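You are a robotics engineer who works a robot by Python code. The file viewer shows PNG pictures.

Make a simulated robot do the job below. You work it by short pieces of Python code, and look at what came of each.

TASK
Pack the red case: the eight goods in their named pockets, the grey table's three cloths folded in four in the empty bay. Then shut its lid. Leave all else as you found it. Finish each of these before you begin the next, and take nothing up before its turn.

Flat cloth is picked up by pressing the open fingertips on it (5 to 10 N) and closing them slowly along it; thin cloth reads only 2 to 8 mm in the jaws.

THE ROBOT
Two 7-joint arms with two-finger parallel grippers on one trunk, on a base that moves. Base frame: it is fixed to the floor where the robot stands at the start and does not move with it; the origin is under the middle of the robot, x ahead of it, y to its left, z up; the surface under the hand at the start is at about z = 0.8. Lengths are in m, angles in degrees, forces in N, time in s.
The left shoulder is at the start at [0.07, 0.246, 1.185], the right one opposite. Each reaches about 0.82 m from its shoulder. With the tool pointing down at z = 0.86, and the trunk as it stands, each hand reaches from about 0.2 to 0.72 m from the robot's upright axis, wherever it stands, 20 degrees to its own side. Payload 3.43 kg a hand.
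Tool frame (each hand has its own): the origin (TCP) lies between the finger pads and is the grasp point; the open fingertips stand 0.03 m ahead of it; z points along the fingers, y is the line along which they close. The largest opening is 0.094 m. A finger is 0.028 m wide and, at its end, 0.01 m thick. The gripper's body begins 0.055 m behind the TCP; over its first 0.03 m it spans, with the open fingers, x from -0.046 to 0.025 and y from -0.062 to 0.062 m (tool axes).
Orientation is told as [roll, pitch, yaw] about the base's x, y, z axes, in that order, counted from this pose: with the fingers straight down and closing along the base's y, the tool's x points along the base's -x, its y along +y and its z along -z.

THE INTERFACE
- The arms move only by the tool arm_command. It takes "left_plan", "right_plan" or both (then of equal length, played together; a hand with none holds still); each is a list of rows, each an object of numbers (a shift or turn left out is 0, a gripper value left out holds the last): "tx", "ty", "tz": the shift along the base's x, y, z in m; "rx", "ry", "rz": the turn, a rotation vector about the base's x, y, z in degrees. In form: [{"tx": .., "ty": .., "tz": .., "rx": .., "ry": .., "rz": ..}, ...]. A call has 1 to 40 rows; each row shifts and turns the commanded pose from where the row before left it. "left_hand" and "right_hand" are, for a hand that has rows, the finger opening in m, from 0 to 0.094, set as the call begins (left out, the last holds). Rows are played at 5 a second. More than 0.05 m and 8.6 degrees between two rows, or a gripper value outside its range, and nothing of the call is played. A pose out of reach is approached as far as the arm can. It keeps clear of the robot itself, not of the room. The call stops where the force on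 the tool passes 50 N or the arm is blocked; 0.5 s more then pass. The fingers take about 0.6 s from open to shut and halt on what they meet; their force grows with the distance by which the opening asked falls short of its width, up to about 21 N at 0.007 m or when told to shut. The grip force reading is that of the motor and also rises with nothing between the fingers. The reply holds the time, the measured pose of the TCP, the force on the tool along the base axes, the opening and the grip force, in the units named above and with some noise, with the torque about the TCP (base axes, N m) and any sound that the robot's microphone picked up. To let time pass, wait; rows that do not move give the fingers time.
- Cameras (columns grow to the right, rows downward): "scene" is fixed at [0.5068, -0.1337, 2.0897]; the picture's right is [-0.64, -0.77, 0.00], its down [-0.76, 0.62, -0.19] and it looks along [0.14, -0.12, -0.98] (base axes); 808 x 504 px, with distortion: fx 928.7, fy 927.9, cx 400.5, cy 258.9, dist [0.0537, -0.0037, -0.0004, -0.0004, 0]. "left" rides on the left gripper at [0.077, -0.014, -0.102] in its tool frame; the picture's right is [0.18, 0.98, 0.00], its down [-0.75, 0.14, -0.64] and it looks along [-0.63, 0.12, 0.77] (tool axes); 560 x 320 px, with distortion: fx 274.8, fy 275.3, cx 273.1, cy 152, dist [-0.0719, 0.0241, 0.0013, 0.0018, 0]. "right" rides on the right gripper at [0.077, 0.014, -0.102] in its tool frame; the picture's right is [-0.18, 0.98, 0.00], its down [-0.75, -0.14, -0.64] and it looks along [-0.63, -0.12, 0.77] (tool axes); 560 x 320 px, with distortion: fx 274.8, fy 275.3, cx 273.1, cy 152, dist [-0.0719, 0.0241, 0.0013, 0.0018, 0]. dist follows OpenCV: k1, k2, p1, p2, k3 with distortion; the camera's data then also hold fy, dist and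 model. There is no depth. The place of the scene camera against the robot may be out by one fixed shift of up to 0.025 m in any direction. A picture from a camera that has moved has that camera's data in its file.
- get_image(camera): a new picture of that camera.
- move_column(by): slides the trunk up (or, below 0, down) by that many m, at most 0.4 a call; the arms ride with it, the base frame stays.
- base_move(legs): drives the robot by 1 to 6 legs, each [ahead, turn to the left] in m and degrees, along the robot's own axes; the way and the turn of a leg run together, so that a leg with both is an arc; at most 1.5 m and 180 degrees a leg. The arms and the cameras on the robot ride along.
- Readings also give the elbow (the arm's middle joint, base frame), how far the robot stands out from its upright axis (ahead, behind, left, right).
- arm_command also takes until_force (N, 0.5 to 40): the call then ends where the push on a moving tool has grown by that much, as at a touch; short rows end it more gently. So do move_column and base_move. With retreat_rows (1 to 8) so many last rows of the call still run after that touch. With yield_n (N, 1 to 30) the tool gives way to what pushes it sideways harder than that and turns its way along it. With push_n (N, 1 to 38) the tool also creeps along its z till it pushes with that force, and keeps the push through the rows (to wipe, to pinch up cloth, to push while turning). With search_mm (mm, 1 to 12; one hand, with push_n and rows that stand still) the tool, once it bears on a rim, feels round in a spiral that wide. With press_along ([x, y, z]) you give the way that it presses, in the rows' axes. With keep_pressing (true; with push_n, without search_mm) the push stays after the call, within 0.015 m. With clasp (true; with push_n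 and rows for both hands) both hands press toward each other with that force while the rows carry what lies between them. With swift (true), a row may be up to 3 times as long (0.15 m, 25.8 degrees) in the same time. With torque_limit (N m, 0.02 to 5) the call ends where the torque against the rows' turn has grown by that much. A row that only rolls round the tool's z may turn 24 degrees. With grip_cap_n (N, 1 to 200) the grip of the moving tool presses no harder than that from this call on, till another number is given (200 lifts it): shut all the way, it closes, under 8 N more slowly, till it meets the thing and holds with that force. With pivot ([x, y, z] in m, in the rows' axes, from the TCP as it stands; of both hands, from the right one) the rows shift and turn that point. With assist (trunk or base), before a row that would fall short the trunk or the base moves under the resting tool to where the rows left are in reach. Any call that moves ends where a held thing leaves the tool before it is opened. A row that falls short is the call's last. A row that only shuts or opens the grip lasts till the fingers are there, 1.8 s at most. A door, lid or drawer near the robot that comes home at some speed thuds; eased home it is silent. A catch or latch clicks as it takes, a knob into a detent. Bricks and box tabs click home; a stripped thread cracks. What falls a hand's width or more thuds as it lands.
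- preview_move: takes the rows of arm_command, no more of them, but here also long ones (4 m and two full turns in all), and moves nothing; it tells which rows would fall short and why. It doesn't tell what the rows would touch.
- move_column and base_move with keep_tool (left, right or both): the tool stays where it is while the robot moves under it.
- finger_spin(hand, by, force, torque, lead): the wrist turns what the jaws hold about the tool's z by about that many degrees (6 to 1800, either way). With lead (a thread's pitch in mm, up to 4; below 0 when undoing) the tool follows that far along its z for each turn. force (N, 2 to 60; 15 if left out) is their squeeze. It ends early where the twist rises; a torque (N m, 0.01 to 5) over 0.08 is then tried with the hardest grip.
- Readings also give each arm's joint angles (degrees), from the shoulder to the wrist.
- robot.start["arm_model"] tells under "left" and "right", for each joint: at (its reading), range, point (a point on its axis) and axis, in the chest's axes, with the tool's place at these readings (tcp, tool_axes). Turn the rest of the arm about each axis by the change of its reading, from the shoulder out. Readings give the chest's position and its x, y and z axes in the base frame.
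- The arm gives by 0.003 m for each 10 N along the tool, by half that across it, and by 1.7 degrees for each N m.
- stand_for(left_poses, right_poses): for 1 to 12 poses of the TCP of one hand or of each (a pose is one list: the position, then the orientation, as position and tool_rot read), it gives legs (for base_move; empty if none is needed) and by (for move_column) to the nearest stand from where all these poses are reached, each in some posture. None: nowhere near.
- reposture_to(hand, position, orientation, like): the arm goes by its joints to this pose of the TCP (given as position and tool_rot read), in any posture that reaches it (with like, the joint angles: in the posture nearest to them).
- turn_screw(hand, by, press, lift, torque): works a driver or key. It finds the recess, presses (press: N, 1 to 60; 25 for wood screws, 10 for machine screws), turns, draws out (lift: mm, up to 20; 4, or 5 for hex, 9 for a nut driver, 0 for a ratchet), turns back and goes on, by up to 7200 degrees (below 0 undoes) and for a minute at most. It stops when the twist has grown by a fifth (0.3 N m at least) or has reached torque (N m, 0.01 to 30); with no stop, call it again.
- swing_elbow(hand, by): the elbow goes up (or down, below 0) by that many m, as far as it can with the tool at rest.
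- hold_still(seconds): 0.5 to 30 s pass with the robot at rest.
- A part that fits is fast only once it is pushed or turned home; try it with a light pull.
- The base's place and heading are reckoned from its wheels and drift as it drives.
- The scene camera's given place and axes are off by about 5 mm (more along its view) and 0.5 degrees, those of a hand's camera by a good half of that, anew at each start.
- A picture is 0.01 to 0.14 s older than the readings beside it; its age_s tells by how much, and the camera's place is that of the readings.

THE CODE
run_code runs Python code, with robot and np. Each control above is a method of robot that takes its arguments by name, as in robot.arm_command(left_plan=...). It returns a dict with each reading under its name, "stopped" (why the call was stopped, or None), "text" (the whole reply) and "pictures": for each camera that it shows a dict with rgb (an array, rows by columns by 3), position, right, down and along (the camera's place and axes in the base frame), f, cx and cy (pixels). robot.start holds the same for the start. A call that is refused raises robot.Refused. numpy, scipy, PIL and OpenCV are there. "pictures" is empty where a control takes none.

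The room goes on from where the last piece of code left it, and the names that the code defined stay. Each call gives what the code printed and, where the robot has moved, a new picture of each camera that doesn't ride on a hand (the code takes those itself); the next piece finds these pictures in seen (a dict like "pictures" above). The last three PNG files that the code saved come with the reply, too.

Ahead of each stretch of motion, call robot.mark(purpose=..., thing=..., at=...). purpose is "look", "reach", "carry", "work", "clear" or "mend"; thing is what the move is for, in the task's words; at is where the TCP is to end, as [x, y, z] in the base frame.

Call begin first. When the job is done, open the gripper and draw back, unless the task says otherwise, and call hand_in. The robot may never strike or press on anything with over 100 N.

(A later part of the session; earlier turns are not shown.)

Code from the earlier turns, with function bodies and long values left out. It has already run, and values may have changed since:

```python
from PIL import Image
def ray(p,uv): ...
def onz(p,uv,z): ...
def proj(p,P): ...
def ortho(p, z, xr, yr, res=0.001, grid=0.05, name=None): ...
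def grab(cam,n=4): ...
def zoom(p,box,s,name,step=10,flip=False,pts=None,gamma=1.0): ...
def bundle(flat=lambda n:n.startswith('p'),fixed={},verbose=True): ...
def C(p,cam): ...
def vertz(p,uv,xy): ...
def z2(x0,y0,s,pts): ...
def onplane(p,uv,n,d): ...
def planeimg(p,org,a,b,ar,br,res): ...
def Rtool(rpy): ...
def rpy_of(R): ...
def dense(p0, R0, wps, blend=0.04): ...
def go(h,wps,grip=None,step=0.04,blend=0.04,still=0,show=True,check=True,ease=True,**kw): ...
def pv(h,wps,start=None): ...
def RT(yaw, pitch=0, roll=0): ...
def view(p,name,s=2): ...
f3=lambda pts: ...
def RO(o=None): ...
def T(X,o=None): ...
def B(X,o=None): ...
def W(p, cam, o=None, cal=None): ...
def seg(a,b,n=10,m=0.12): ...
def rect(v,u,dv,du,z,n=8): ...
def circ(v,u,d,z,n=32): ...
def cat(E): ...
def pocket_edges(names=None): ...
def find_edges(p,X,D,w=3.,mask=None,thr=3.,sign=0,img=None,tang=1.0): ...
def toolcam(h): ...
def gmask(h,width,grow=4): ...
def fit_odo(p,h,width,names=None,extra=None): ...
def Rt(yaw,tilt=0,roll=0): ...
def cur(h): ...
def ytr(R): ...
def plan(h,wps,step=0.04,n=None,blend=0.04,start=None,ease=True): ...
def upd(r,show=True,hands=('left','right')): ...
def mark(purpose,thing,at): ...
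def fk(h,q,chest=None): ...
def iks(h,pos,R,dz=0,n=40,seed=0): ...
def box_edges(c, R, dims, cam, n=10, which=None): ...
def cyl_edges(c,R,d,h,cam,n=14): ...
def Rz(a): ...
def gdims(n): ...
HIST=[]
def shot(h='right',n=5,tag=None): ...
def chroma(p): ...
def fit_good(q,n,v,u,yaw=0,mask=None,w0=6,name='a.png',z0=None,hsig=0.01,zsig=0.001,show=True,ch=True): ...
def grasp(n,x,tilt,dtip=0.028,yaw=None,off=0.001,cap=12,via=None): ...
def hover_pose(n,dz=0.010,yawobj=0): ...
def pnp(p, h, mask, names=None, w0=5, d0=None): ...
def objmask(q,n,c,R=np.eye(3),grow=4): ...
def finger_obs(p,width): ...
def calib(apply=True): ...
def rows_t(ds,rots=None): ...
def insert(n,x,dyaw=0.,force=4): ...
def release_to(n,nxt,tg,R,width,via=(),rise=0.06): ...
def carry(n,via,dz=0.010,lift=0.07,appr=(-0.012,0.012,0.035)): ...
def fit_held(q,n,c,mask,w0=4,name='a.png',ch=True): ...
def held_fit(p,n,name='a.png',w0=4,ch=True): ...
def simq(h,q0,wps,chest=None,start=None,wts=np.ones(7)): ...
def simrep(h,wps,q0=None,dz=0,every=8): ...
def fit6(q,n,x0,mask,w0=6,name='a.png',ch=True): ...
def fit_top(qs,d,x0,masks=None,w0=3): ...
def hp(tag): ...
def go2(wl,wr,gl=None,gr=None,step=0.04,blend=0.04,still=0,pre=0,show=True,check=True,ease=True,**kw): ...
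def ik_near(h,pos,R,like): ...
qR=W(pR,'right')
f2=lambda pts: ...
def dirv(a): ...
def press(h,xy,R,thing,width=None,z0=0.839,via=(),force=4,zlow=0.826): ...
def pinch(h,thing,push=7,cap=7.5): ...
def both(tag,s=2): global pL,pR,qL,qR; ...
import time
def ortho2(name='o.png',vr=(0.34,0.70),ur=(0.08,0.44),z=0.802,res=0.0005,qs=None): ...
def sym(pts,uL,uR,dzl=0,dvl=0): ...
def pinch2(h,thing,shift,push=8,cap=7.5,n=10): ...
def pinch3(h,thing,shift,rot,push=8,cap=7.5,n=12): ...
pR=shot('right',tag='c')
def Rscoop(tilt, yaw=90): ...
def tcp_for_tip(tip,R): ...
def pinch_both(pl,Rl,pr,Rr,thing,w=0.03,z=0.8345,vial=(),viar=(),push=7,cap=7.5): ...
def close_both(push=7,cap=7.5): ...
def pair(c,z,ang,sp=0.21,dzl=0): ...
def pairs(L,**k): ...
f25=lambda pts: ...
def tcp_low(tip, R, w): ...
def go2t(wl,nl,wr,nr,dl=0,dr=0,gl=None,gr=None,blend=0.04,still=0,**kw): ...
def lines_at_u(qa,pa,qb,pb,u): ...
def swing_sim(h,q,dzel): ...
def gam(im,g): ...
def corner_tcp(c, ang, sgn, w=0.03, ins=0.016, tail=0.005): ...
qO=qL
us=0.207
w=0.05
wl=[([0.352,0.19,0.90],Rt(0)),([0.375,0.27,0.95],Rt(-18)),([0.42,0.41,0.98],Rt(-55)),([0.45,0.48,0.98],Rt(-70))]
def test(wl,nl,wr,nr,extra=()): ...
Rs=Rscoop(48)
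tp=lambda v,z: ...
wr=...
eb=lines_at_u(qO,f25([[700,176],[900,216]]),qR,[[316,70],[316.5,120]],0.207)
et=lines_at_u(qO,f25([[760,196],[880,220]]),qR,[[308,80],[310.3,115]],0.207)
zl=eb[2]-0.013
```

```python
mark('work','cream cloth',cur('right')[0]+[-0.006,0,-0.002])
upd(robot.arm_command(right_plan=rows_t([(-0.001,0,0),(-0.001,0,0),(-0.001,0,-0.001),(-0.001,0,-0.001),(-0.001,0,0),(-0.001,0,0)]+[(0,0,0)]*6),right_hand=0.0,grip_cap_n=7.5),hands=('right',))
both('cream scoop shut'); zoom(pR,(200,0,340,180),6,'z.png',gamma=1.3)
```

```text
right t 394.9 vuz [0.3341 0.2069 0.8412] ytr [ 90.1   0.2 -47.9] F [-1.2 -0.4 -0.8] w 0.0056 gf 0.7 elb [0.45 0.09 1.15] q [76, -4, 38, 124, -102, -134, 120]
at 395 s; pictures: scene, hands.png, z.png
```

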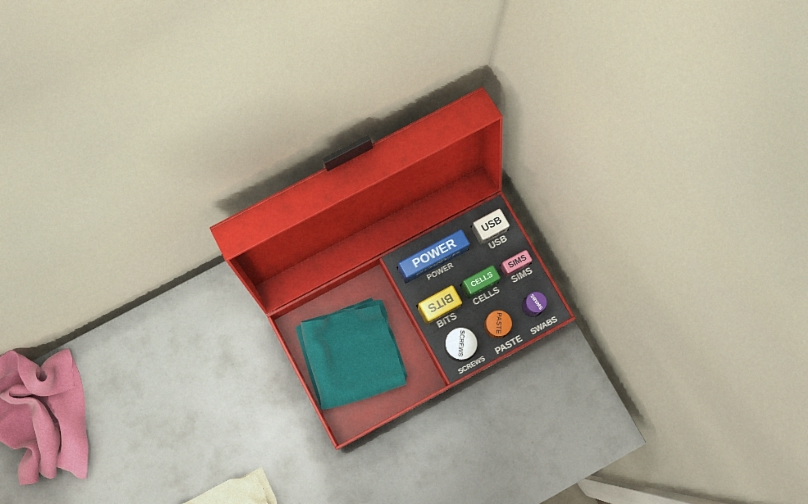

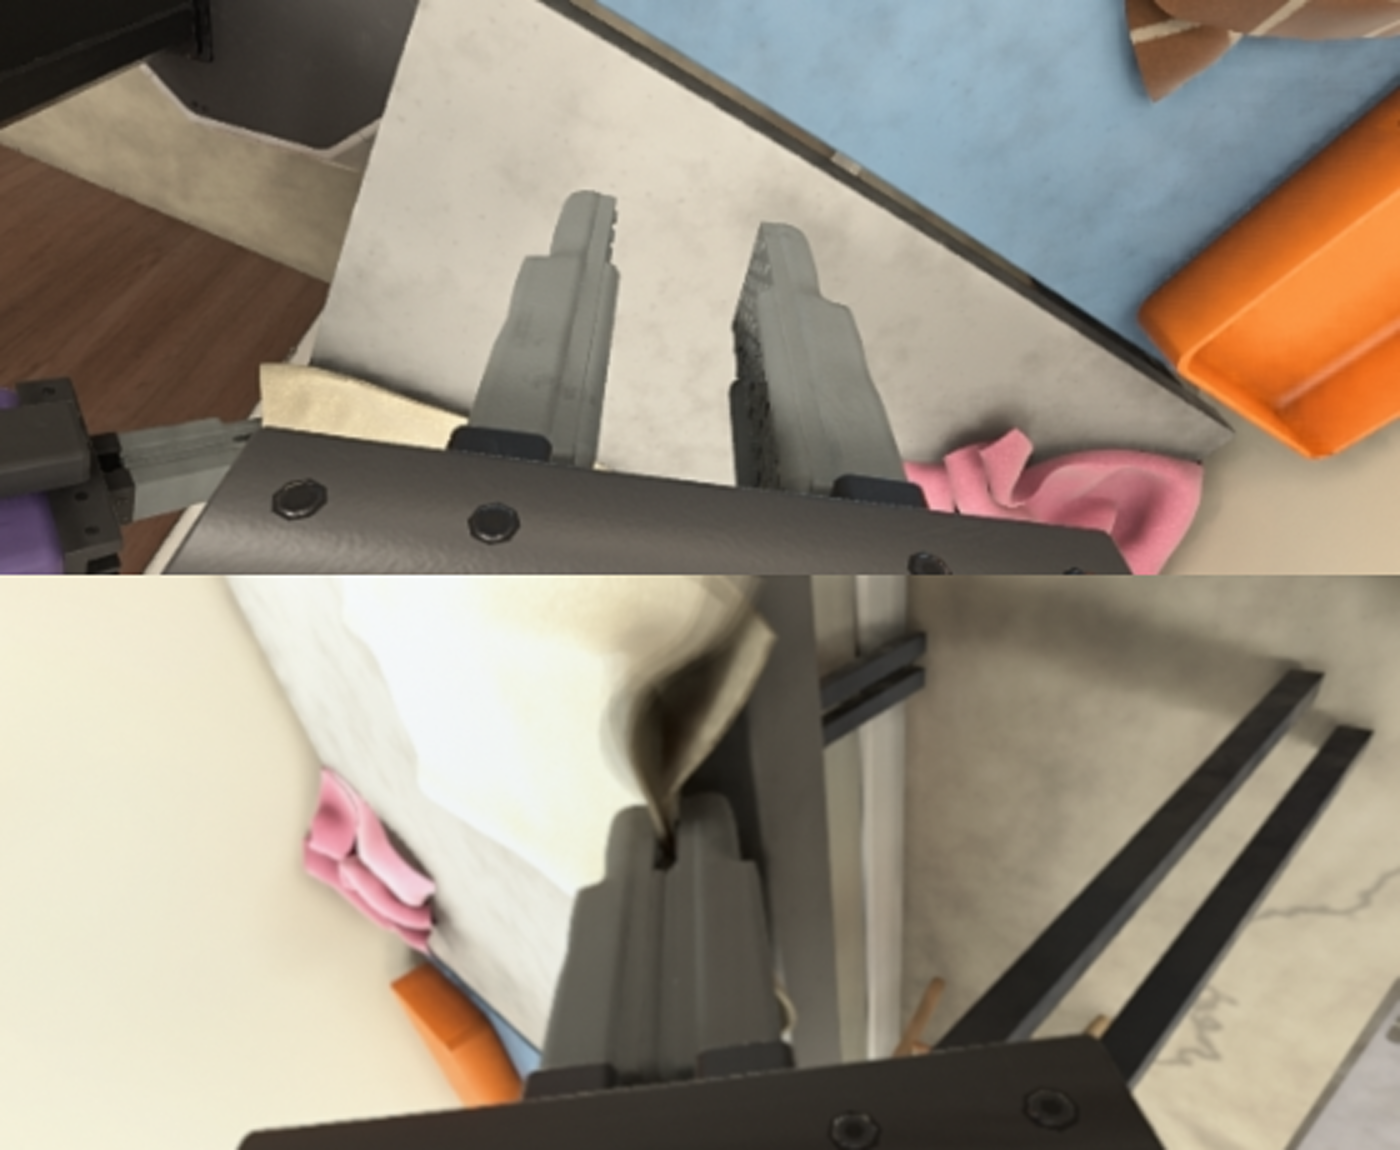

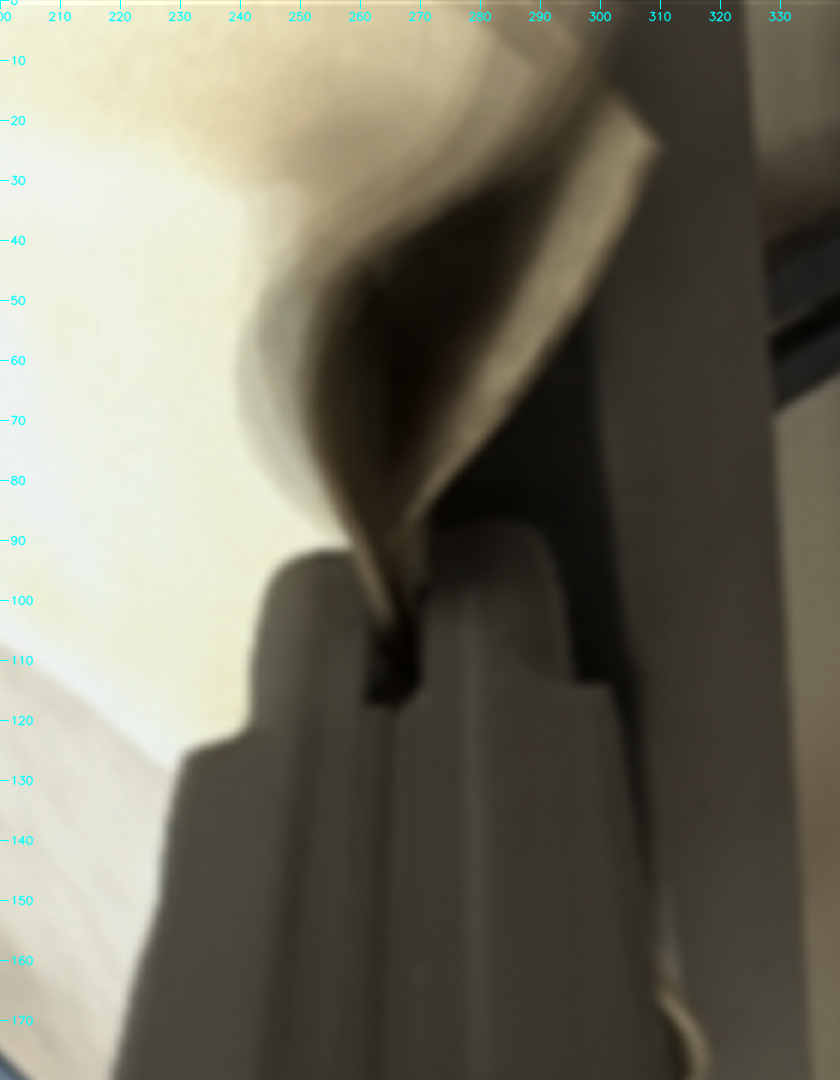

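```python
ub=-0.055
wr=[([0.354,0.207,0.86],Rscoop(30)),([0.388,0.207,0.915],Rscoop(8)),([0.44,0.207,1.0],Rt(90)),([0.485,0.20,1.07],Rt(90)),([0.53,0.17,1.125],Rt(90))]
w1=[([0.58,0.07,1.138],Rt(90)),([0.592,-0.03,1.138],Rt(90)),([0.592,ub,1.125],Rt(90))]
w2=[([0.585,ub,1.095],Rt(90)),([0.615,ub,1.072],Rt(90)),(tcp_for_tip([0.715,ub,0.938],Rscoop(15)),Rscoop(15)),(tcp_for_tip([0.605,ub,0.835],Rscoop(35)),Rscoop(35))]
simrep('right',wr+w1+w2,every=5)
mark('carry','cream cloth',wr[-1][0])
go('right',wr,grip_cap_n=200,step=0.025,still=3)
both('cream strip hang')
```

```text
[  76.   -4.   38.  124. -102. -134.  121.] [0.45 0.09 1.15]
[  84.    8.   45.  130. -111. -110.   97.] [0.47 0.03 1.19]
[  92.   21.   52.  133. -105.  -90.   73.] [ 0.48 -0.03  1.23]
[ 98.  32.  59. 132. -87. -81.  48.] [ 0.47 -0.08  1.26]
[106.  38.  66. 126. -64. -85.  32.] [ 0.45 -0.11  1.3 ]
[113.  41.  70. 120. -50. -93.  24.] [ 0.44 -0.13  1.33]
[ 118.   47.   71.  114.  -41. -102.   17.] [ 0.42 -0.15  1.34]
[ 119.   57.   70.  111.  -39. -108.    8.] [ 0.39 -0.2   1.32]
[ 120.   68.   70.  110.  -39. -114.   -0.] [ 0.36 -0.23  1.3 ]
[ 118.   78.   69.  110.  -44. -115.   -9.] [ 0.33 -0.26  1.28]
[109.  72.  67. 102. -57. -99. -19.] [ 0.35 -0.25  1.27]
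[100.  67.  66.  94. -72. -79. -27.] [ 0.37 -0.23  1.26]
[ 94.  72.  63. 103. -96. -62. -20.] [ 0.35 -0.25  1.24]
[  85.   79.   58.  116. -132.  -52.    2.] [ 0.32 -0.27  1.22]
[  83.   80.   57.  117. -141.  -52.    8.] [ 0.32 -0.27  1.22]
min elbow u [ 0.316 -0.267  1.218]
right t 400.3 vuz [0.5295 0.17   1.1251] ytr [90.1 -0.1 -0.2] F [-1.   0.1 -0.5] w 0.003 gf 15.6 elb [ 0.42 -0.15  1.34] q [117, 45, 72, 114, -40, -102, 18]
at 401 s; pictures: scene, hands.png
```

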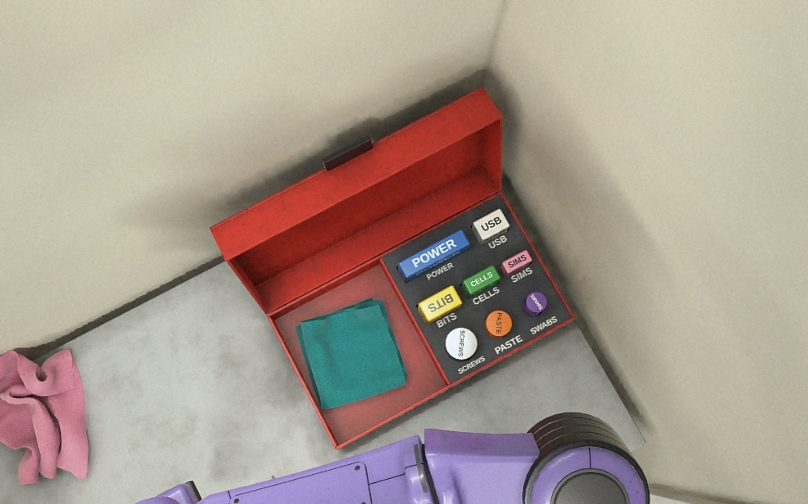

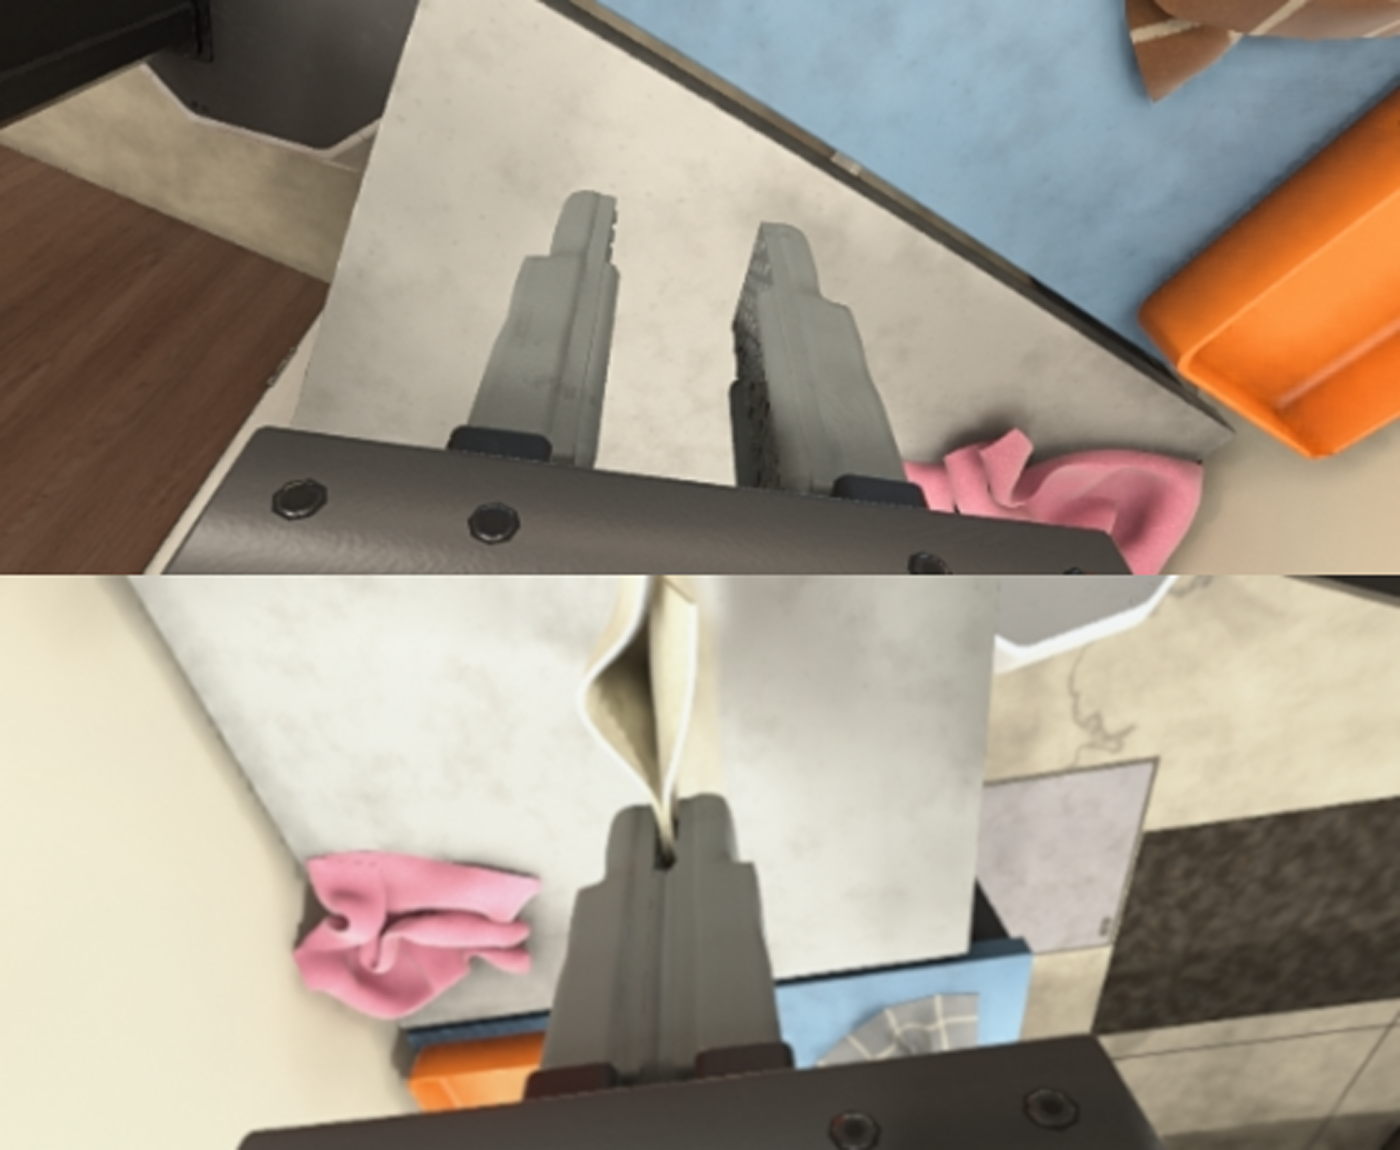

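```python
qs=W(grab('scene',8),'scene')
zoom(qs,(440,0,560,130),6,'z.png',gamma=1.0)
def onv(q,uv,v):
    d=ray(q,uv); o=np.array(q['position']); t=(v-o[0])/d[:,0]; return o+d*t[:,None]
print(onv(qs,np.array([[505,4],[497,37],[490,62]],float),0.871), qs['position'])
zoom(qs,(560,380,808,504),5,'z2.png',pts=proj(qs,np.array([[v,-0.355,z] for v in np.arange(0.1,0.6,0.02) for z in(0,0.8,1.25)])))
```

```text
[[ 0.871  -0.3635  1.134 ]
 [ 0.871  -0.3641  1.0491]
 [ 0.871  -0.363   0.9763]] [ 0.522  -0.0411  2.075 ]
at 402 s; pictures: z.png, z2.png
```

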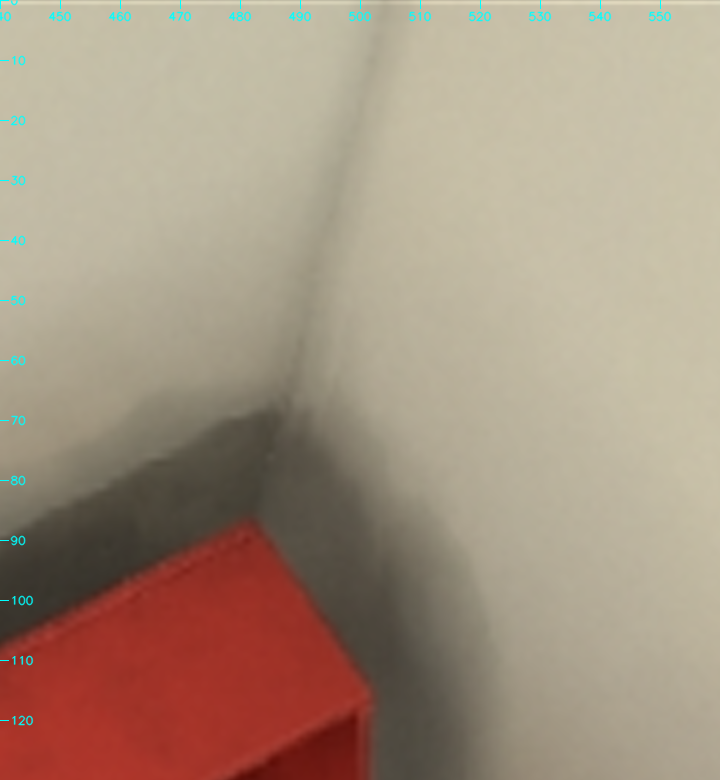

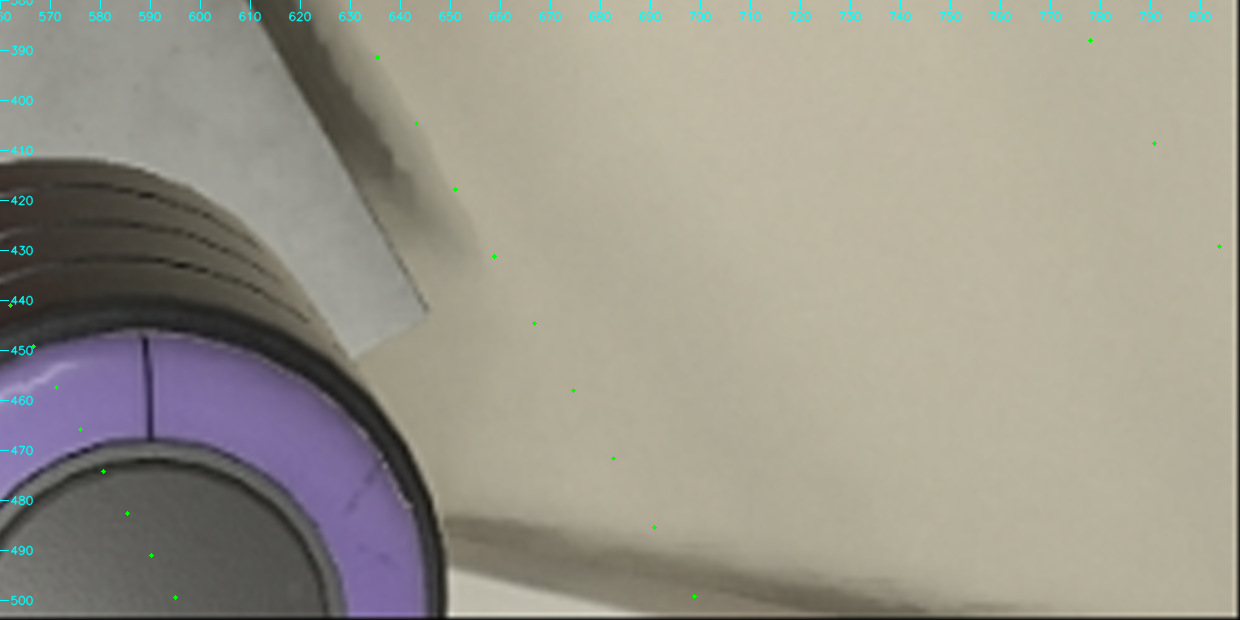

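```python
w1=[([0.58,0.07,1.138],Rt(90)),([0.592,-0.03,1.138],Rt(90)),([0.59,ub,1.118],Rt(90))]
mark('carry','cream cloth',w1[-1][0])
go('right',w1,step=0.02,still=4)
time.sleep(0.8)
both('cream over bay'); qs=W(grab('scene'),'scene')
print(onz(qR,f25([[620,2],[660,2],[700,2]]),0.86))
```

```text
right t 405.4 vuz [ 0.5904 -0.0554  1.118 ] ytr [90.1  0.2  0.1] F [-1.  0. -1.] w 0.003 gf 15.1 elb [ 0.33 -0.26  1.28] q [121, 77, 66, 109, -43, -115, -9]
[[ 0.6156 -0.0748  0.86  ]
 [ 0.597  -0.0713  0.86  ]
 [ 0.5783 -0.0678  0.86  ]]
at 406 s; pictures: scene, hands.png
```

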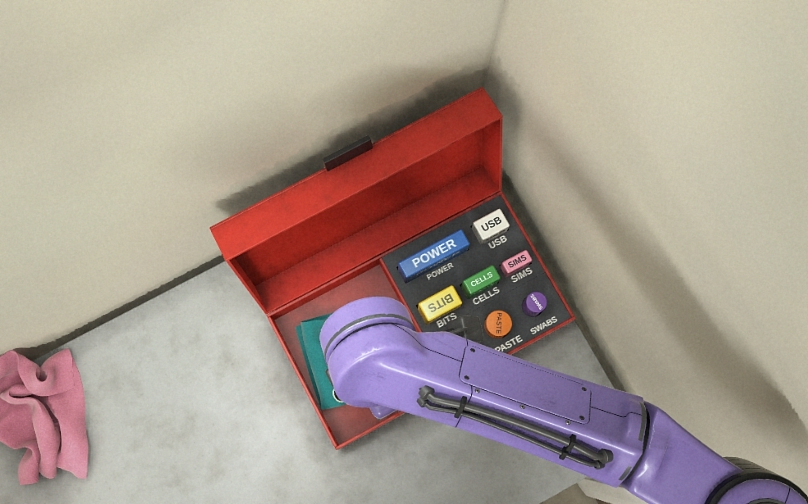

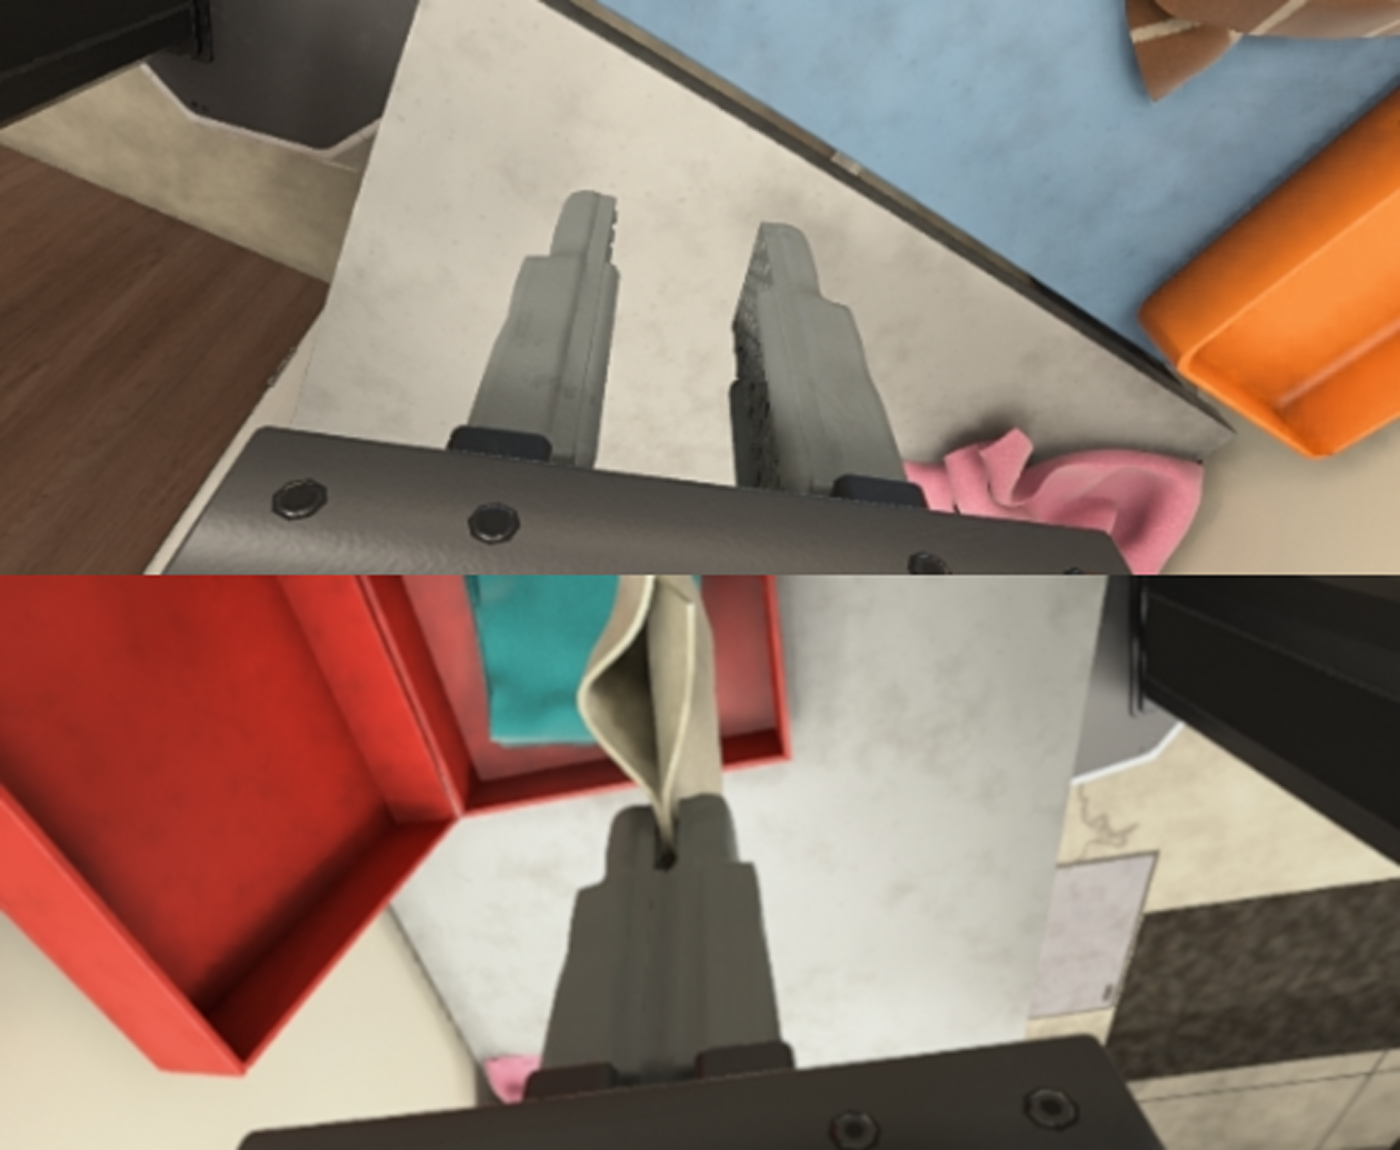

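```python
w2=[([0.58,ub,1.098],Rt(90)),([0.585,ub,1.083],Rt(90)),([0.62,ub,1.06],Rt(90)),(tcp_for_tip([0.713,ub,0.938],Rscoop(14)),Rscoop(14))]
mark('work','cream cloth',w2[-1][0])
go('right',w2,step=0.013,blend=0.01,still=2)
both('cream bay half')
qs=W(grab('scene'),'scene'); ortho2('o.png',vr=(0.52,0.78),ur=(-0.16,0.06),z=0.825,res=0.0004,qs=(qs,qR))
```

```text
right t 409.9 vuz [ 0.7054 -0.0553  0.9669] ytr [ 90.   -0.  -13.7] F [-1.  -0.8 -0.8] w 0.003 gf 15.4 elb [ 0.38 -0.22  1.25] q [97, 64, 67, 90, -76, -73, -30]
at 410 s; pictures: scene, hands.png, o.png
```

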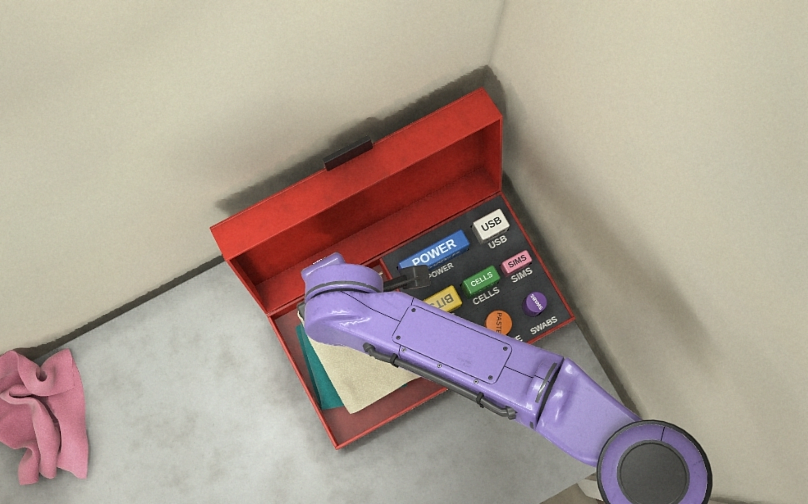

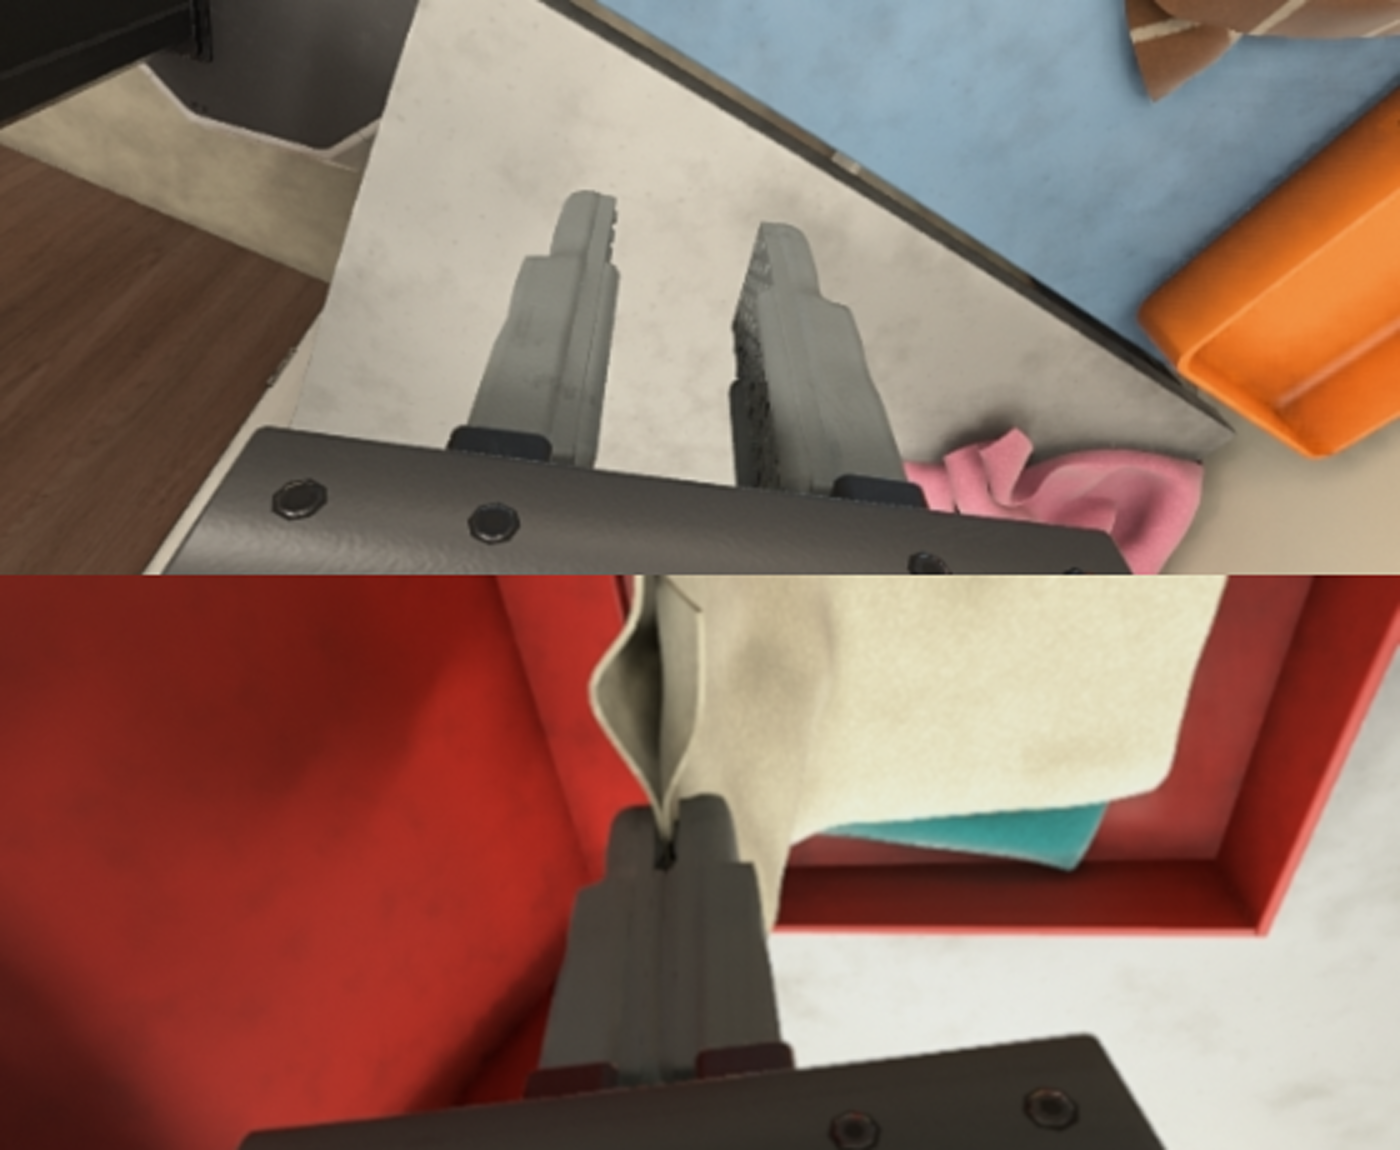

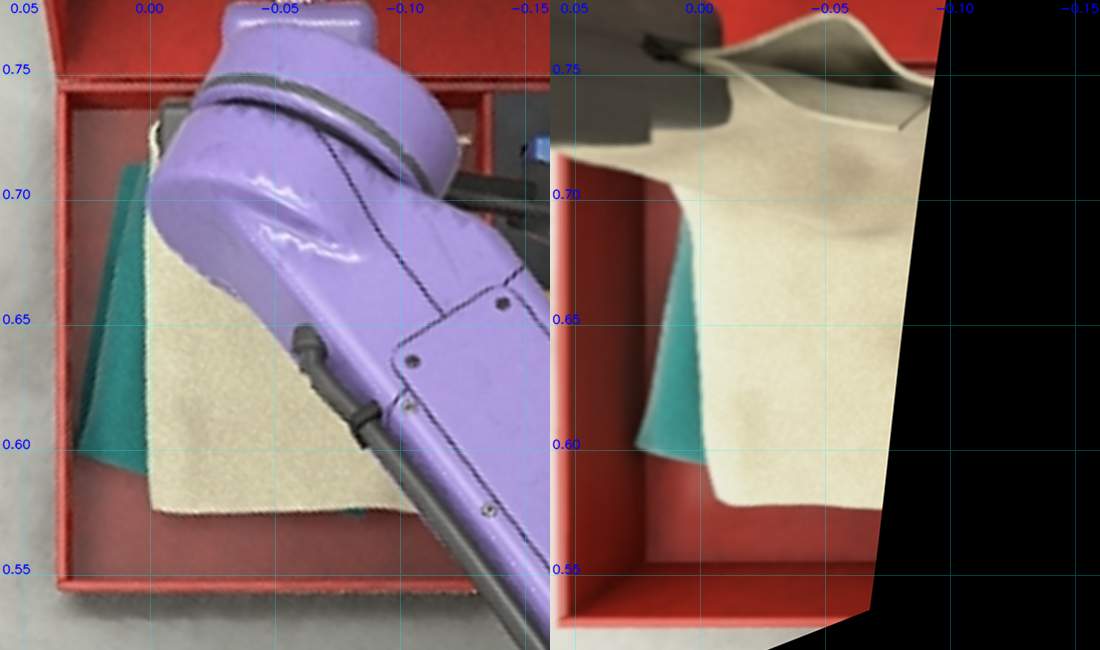

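```python
ub=-0.057; R28=Rscoop(28)
w3=[(tcp_for_tip([0.655,ub,0.895],Rscoop(20)),Rscoop(20)),(tcp_for_tip([0.603,ub,0.852],R28),R28),(tcp_for_tip([0.590,ub,0.84],R28),R28)]
simrep('right',w3,every=100)
mark('work','cream cloth',w3[-1][0])
go('right',w3,step=0.014,blend=0.01,still=1)
both('cream bay folded')
qs=W(grab('scene'),'scene'); ortho2('o.png',vr=(0.52,0.78),ur=(-0.16,0.06),z=0.828,res=0.0004,qs=(qs,qR))
```

```text
[ 97.  64.  67.  90. -76. -73. -30.] [ 0.38 -0.22  1.25]
[  85.   82.   57.  119. -130.  -54.    1.] [ 0.31 -0.27  1.22]
min elbow u [ 0.309 -0.271  1.222]
right t 413.3 vuz [ 0.576  -0.0573  0.8667] ytr [ 89.9  -0.  -28.1] F [-1.2 -1.2 -1.7] w 0.003 gf 15.5 elb [ 0.31 -0.27  1.22] q [87, 81, 55, 119, -130, -54, 1]
at 413 s; pictures: scene, hands.png, o.png
```

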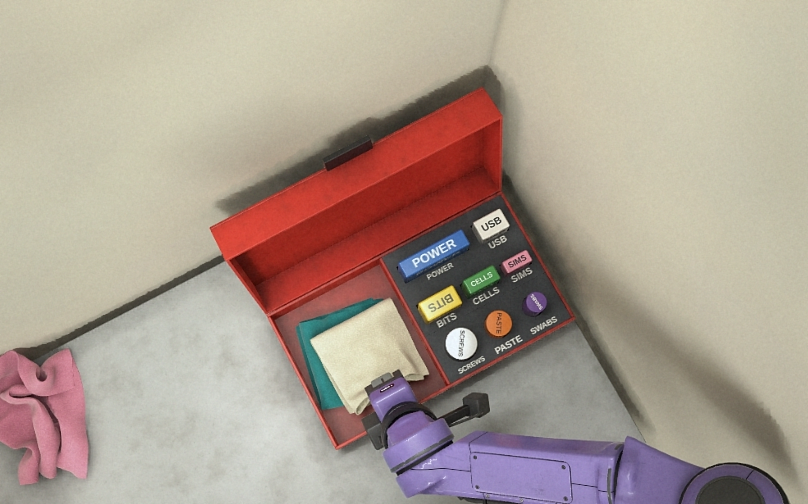

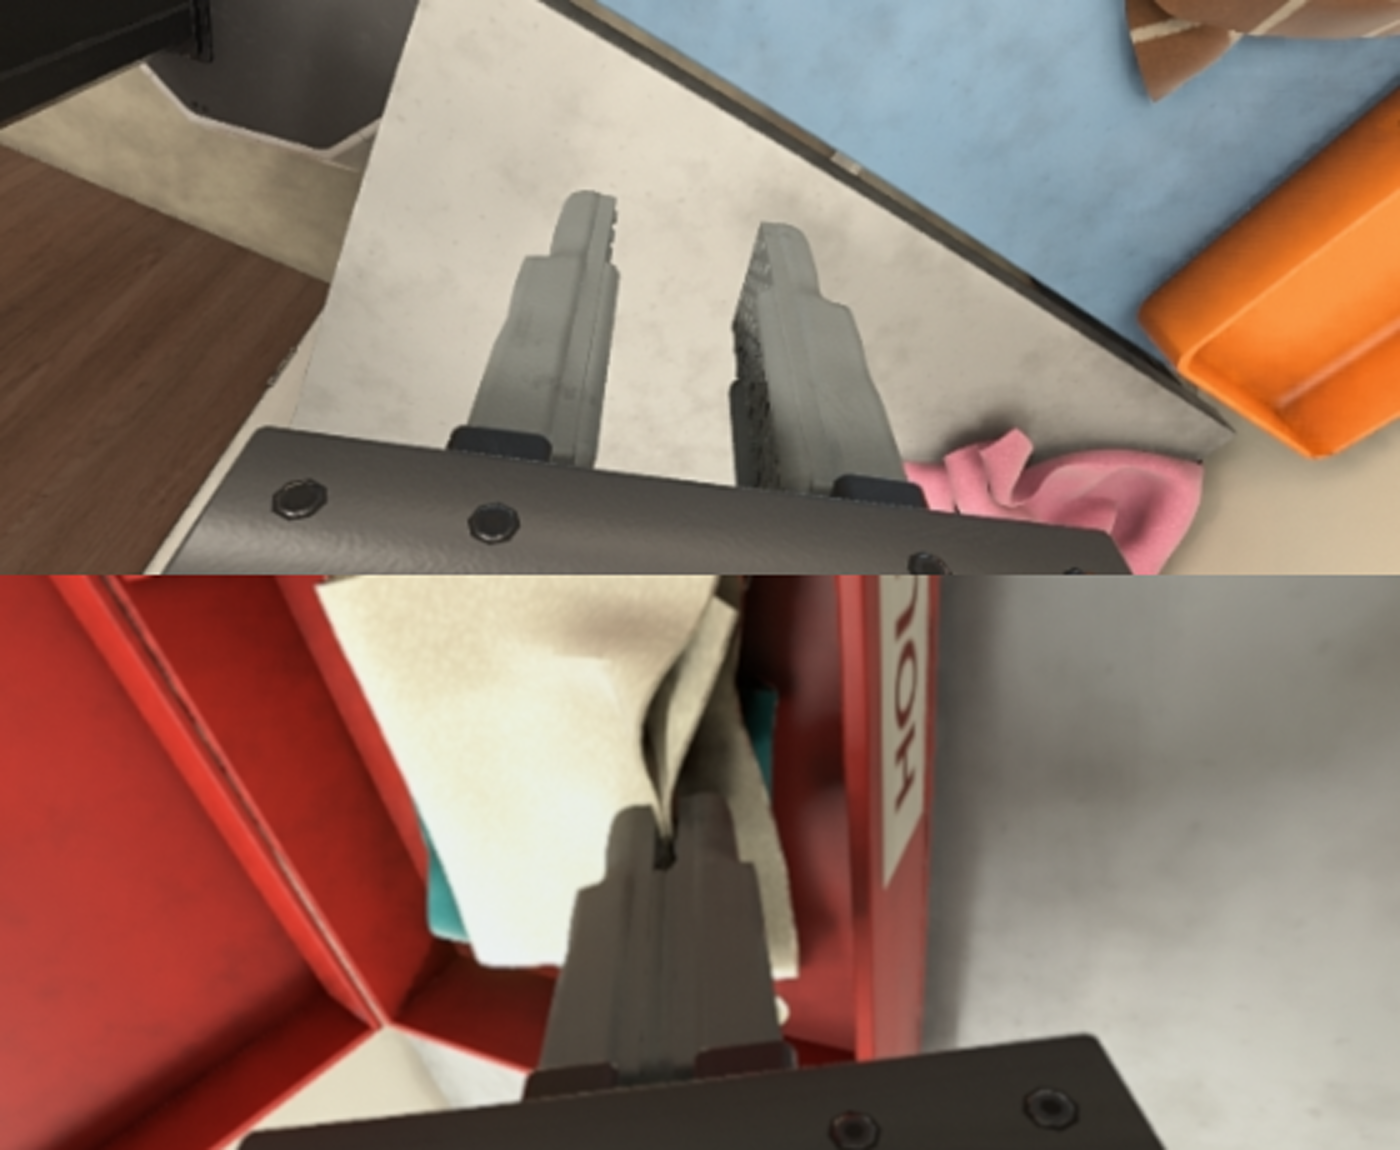

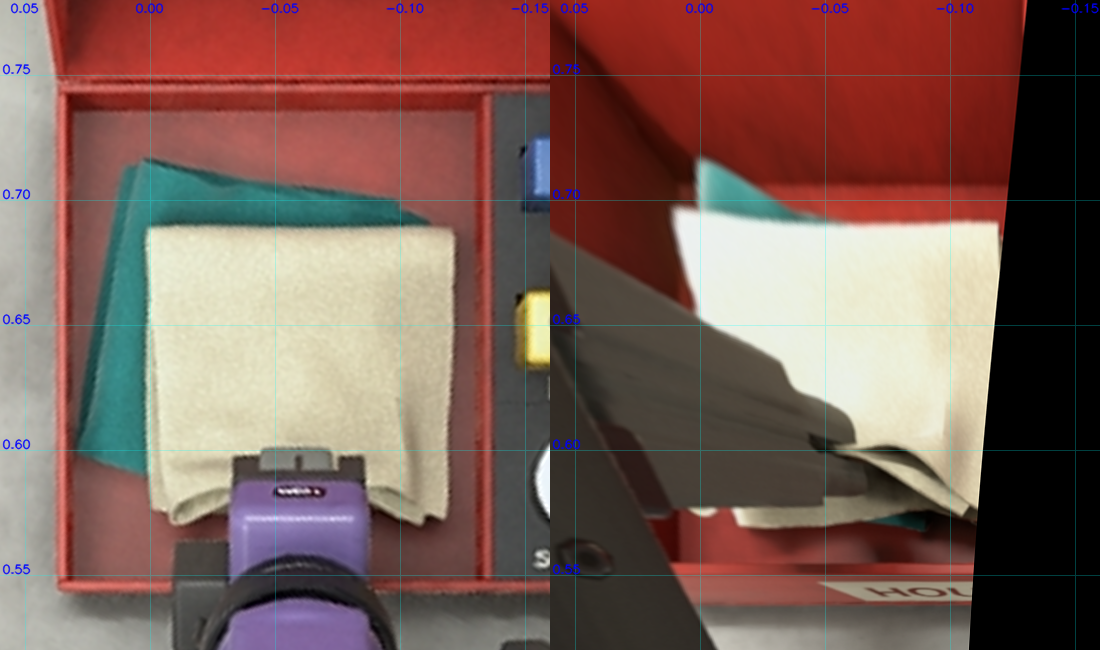

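```python
qs=W(grab('scene',10),'scene')
qH=W([h_ for h_ in HIST if h_[0]=='c strip hang R'][-1][2],'right')
a=ortho(qs,0.81,(0.64,0.89),(0.27,0.47),0.0003,grid=0.02); b=ortho(qH,0.81,(0.64,0.89),(0.27,0.47),0.0003,grid=0.02)
Image.fromarray(gam(np.hstack([a,b]),1.3)).save('o.png')
for i,(tag,h,p,o,s) in enumerate(HIST):
    if tag and tag.startswith('c '):
        q=W(p,h,o); uv=proj(q,np.array([[0.72,0.37,0.81]]))[0]
        if np.isfinite(uv).all() and 20<uv[0]<540 and 15<uv[1]<165: print(i,tag,uv.round(),q['position'].round(2))
```

```text
27 c teal L0 [415. 106.] [0.52 0.51 1.1 ]
29 c teal L1 [536. 111.] [0.45 0.45 1.03]
38 c teal hang R [198. 144.] [0.52 0.08 1.22]
39 c teal hang L [399.  16.] [0.53 0.43 1.22]
40 c teal hang2 R [198. 144.] [0.52 0.08 1.22]
41 c teal hang2 L [399.  16.] [0.53 0.43 1.22]
42 c teal taut R [199. 147.] [0.52 0.07 1.22]
43 c teal taut L [397.  21.] [0.53 0.44 1.22]
53 c teal hang3 L [449.  42.] [0.46 0.44 1.19]
55 c teal half L [387.  60.] [0.6  0.44 1.05]
61 c teal end L [447. 124.] [0.51 0.5  1.05]
63 c teal end lifted L [447. 124.] [0.51 0.5  1.05]
65 c teal put back L [447. 125.] [0.51 0.5  1.05]
85 c teal corners L [521. 100.] [0.5  0.44 1.  ]
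98 c scoop pre R [161. 107.] [0.22 0.15 0.9 ]
100 c scoop under R [167. 113.] [0.25 0.15 0.9 ]
102 c scoop shut R [165. 114.] [0.24 0.15 0.89]
104 c scoop shut2 R [164. 114.] [0.24 0.15 0.89]
106 c strip hang R [182. 130.] [0.5  0.12 1.22]
146 c cream scoop pre R [160. 123.] [0.22 0.13 0.9 ]
148 c cream under R [164. 129.] [0.25 0.13 0.9 ]
150 c cream scoop shut R [162. 128.] [0.25 0.13 0.9 ]
152 c cream strip hang R [194. 138.] [0.51 0.09 1.23]
at 413 s; pictures: o.png
```

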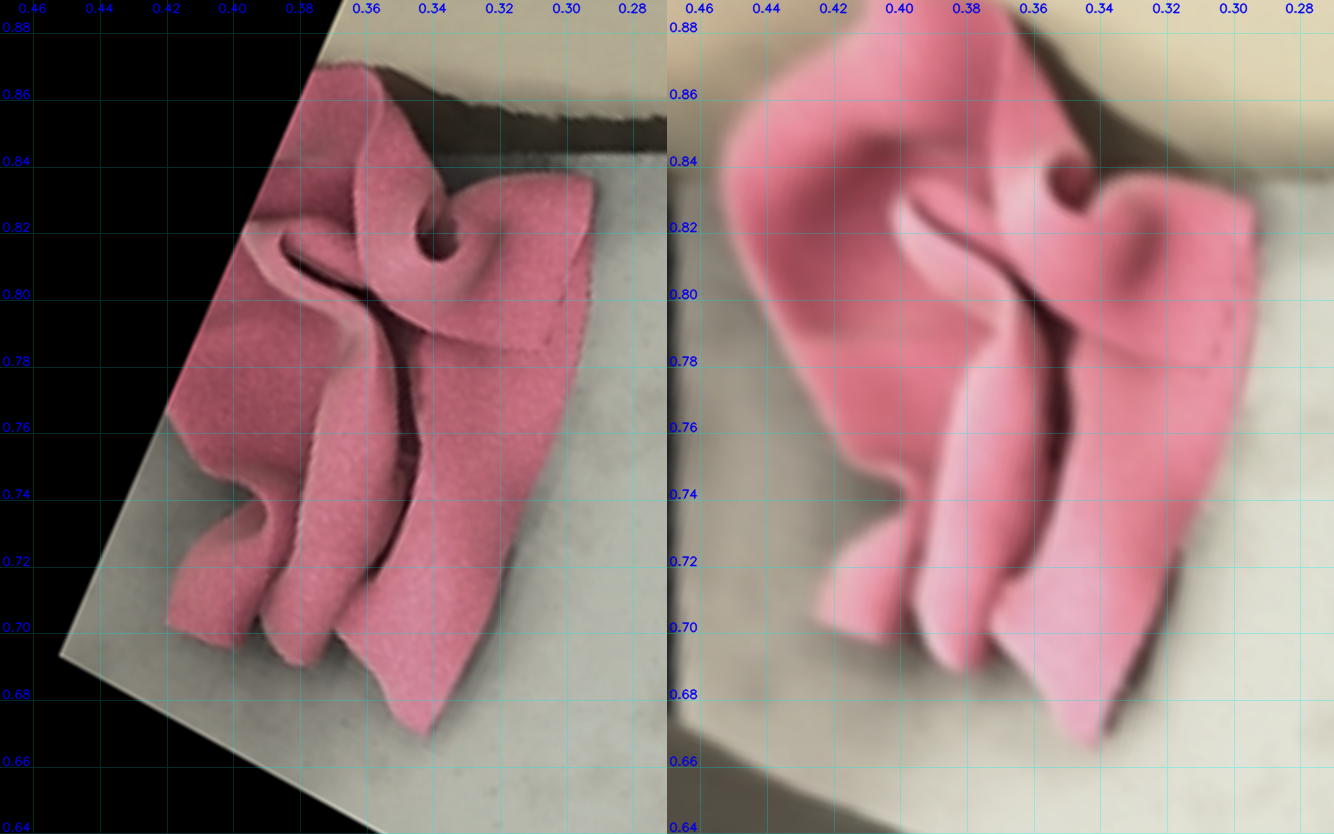

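```python
def Hq(i):
    tag,h,p,o,s=HIST[i]; return W(p,h,o)
a=zoom(Hq(55),(330,0,480,130),5,None,gamma=1.4); b=zoom(Hq(85),(430,0,560,190),4,None,gamma=1.4); c=zoom(Hq(27),(360,30,500,190),4.5,None,gamma=1.4)
def pad(im,H): return np.vstack([im,np.zeros((H-im.shape[0],im.shape[1],3),np.uint8)])
Image.fromarray(np.hstack([pad(a,760),pad(b,760)])).save('z.png')
Image.fromarray(c).save('z2.png')
a=ortho(Hq(55),0.81,(0.64,0.89),(0.27,0.47),0.0003,grid=0.02); b=ortho(Hq(27),0.81,(0.64,0.89),(0.27,0.47),0.0003,grid=0.02)
Image.fromarray(gam(np.hstack([a,b]),1.3)).save('o.png')
```

```text
at 413 s; pictures: z.png, z2.png, o.png
```

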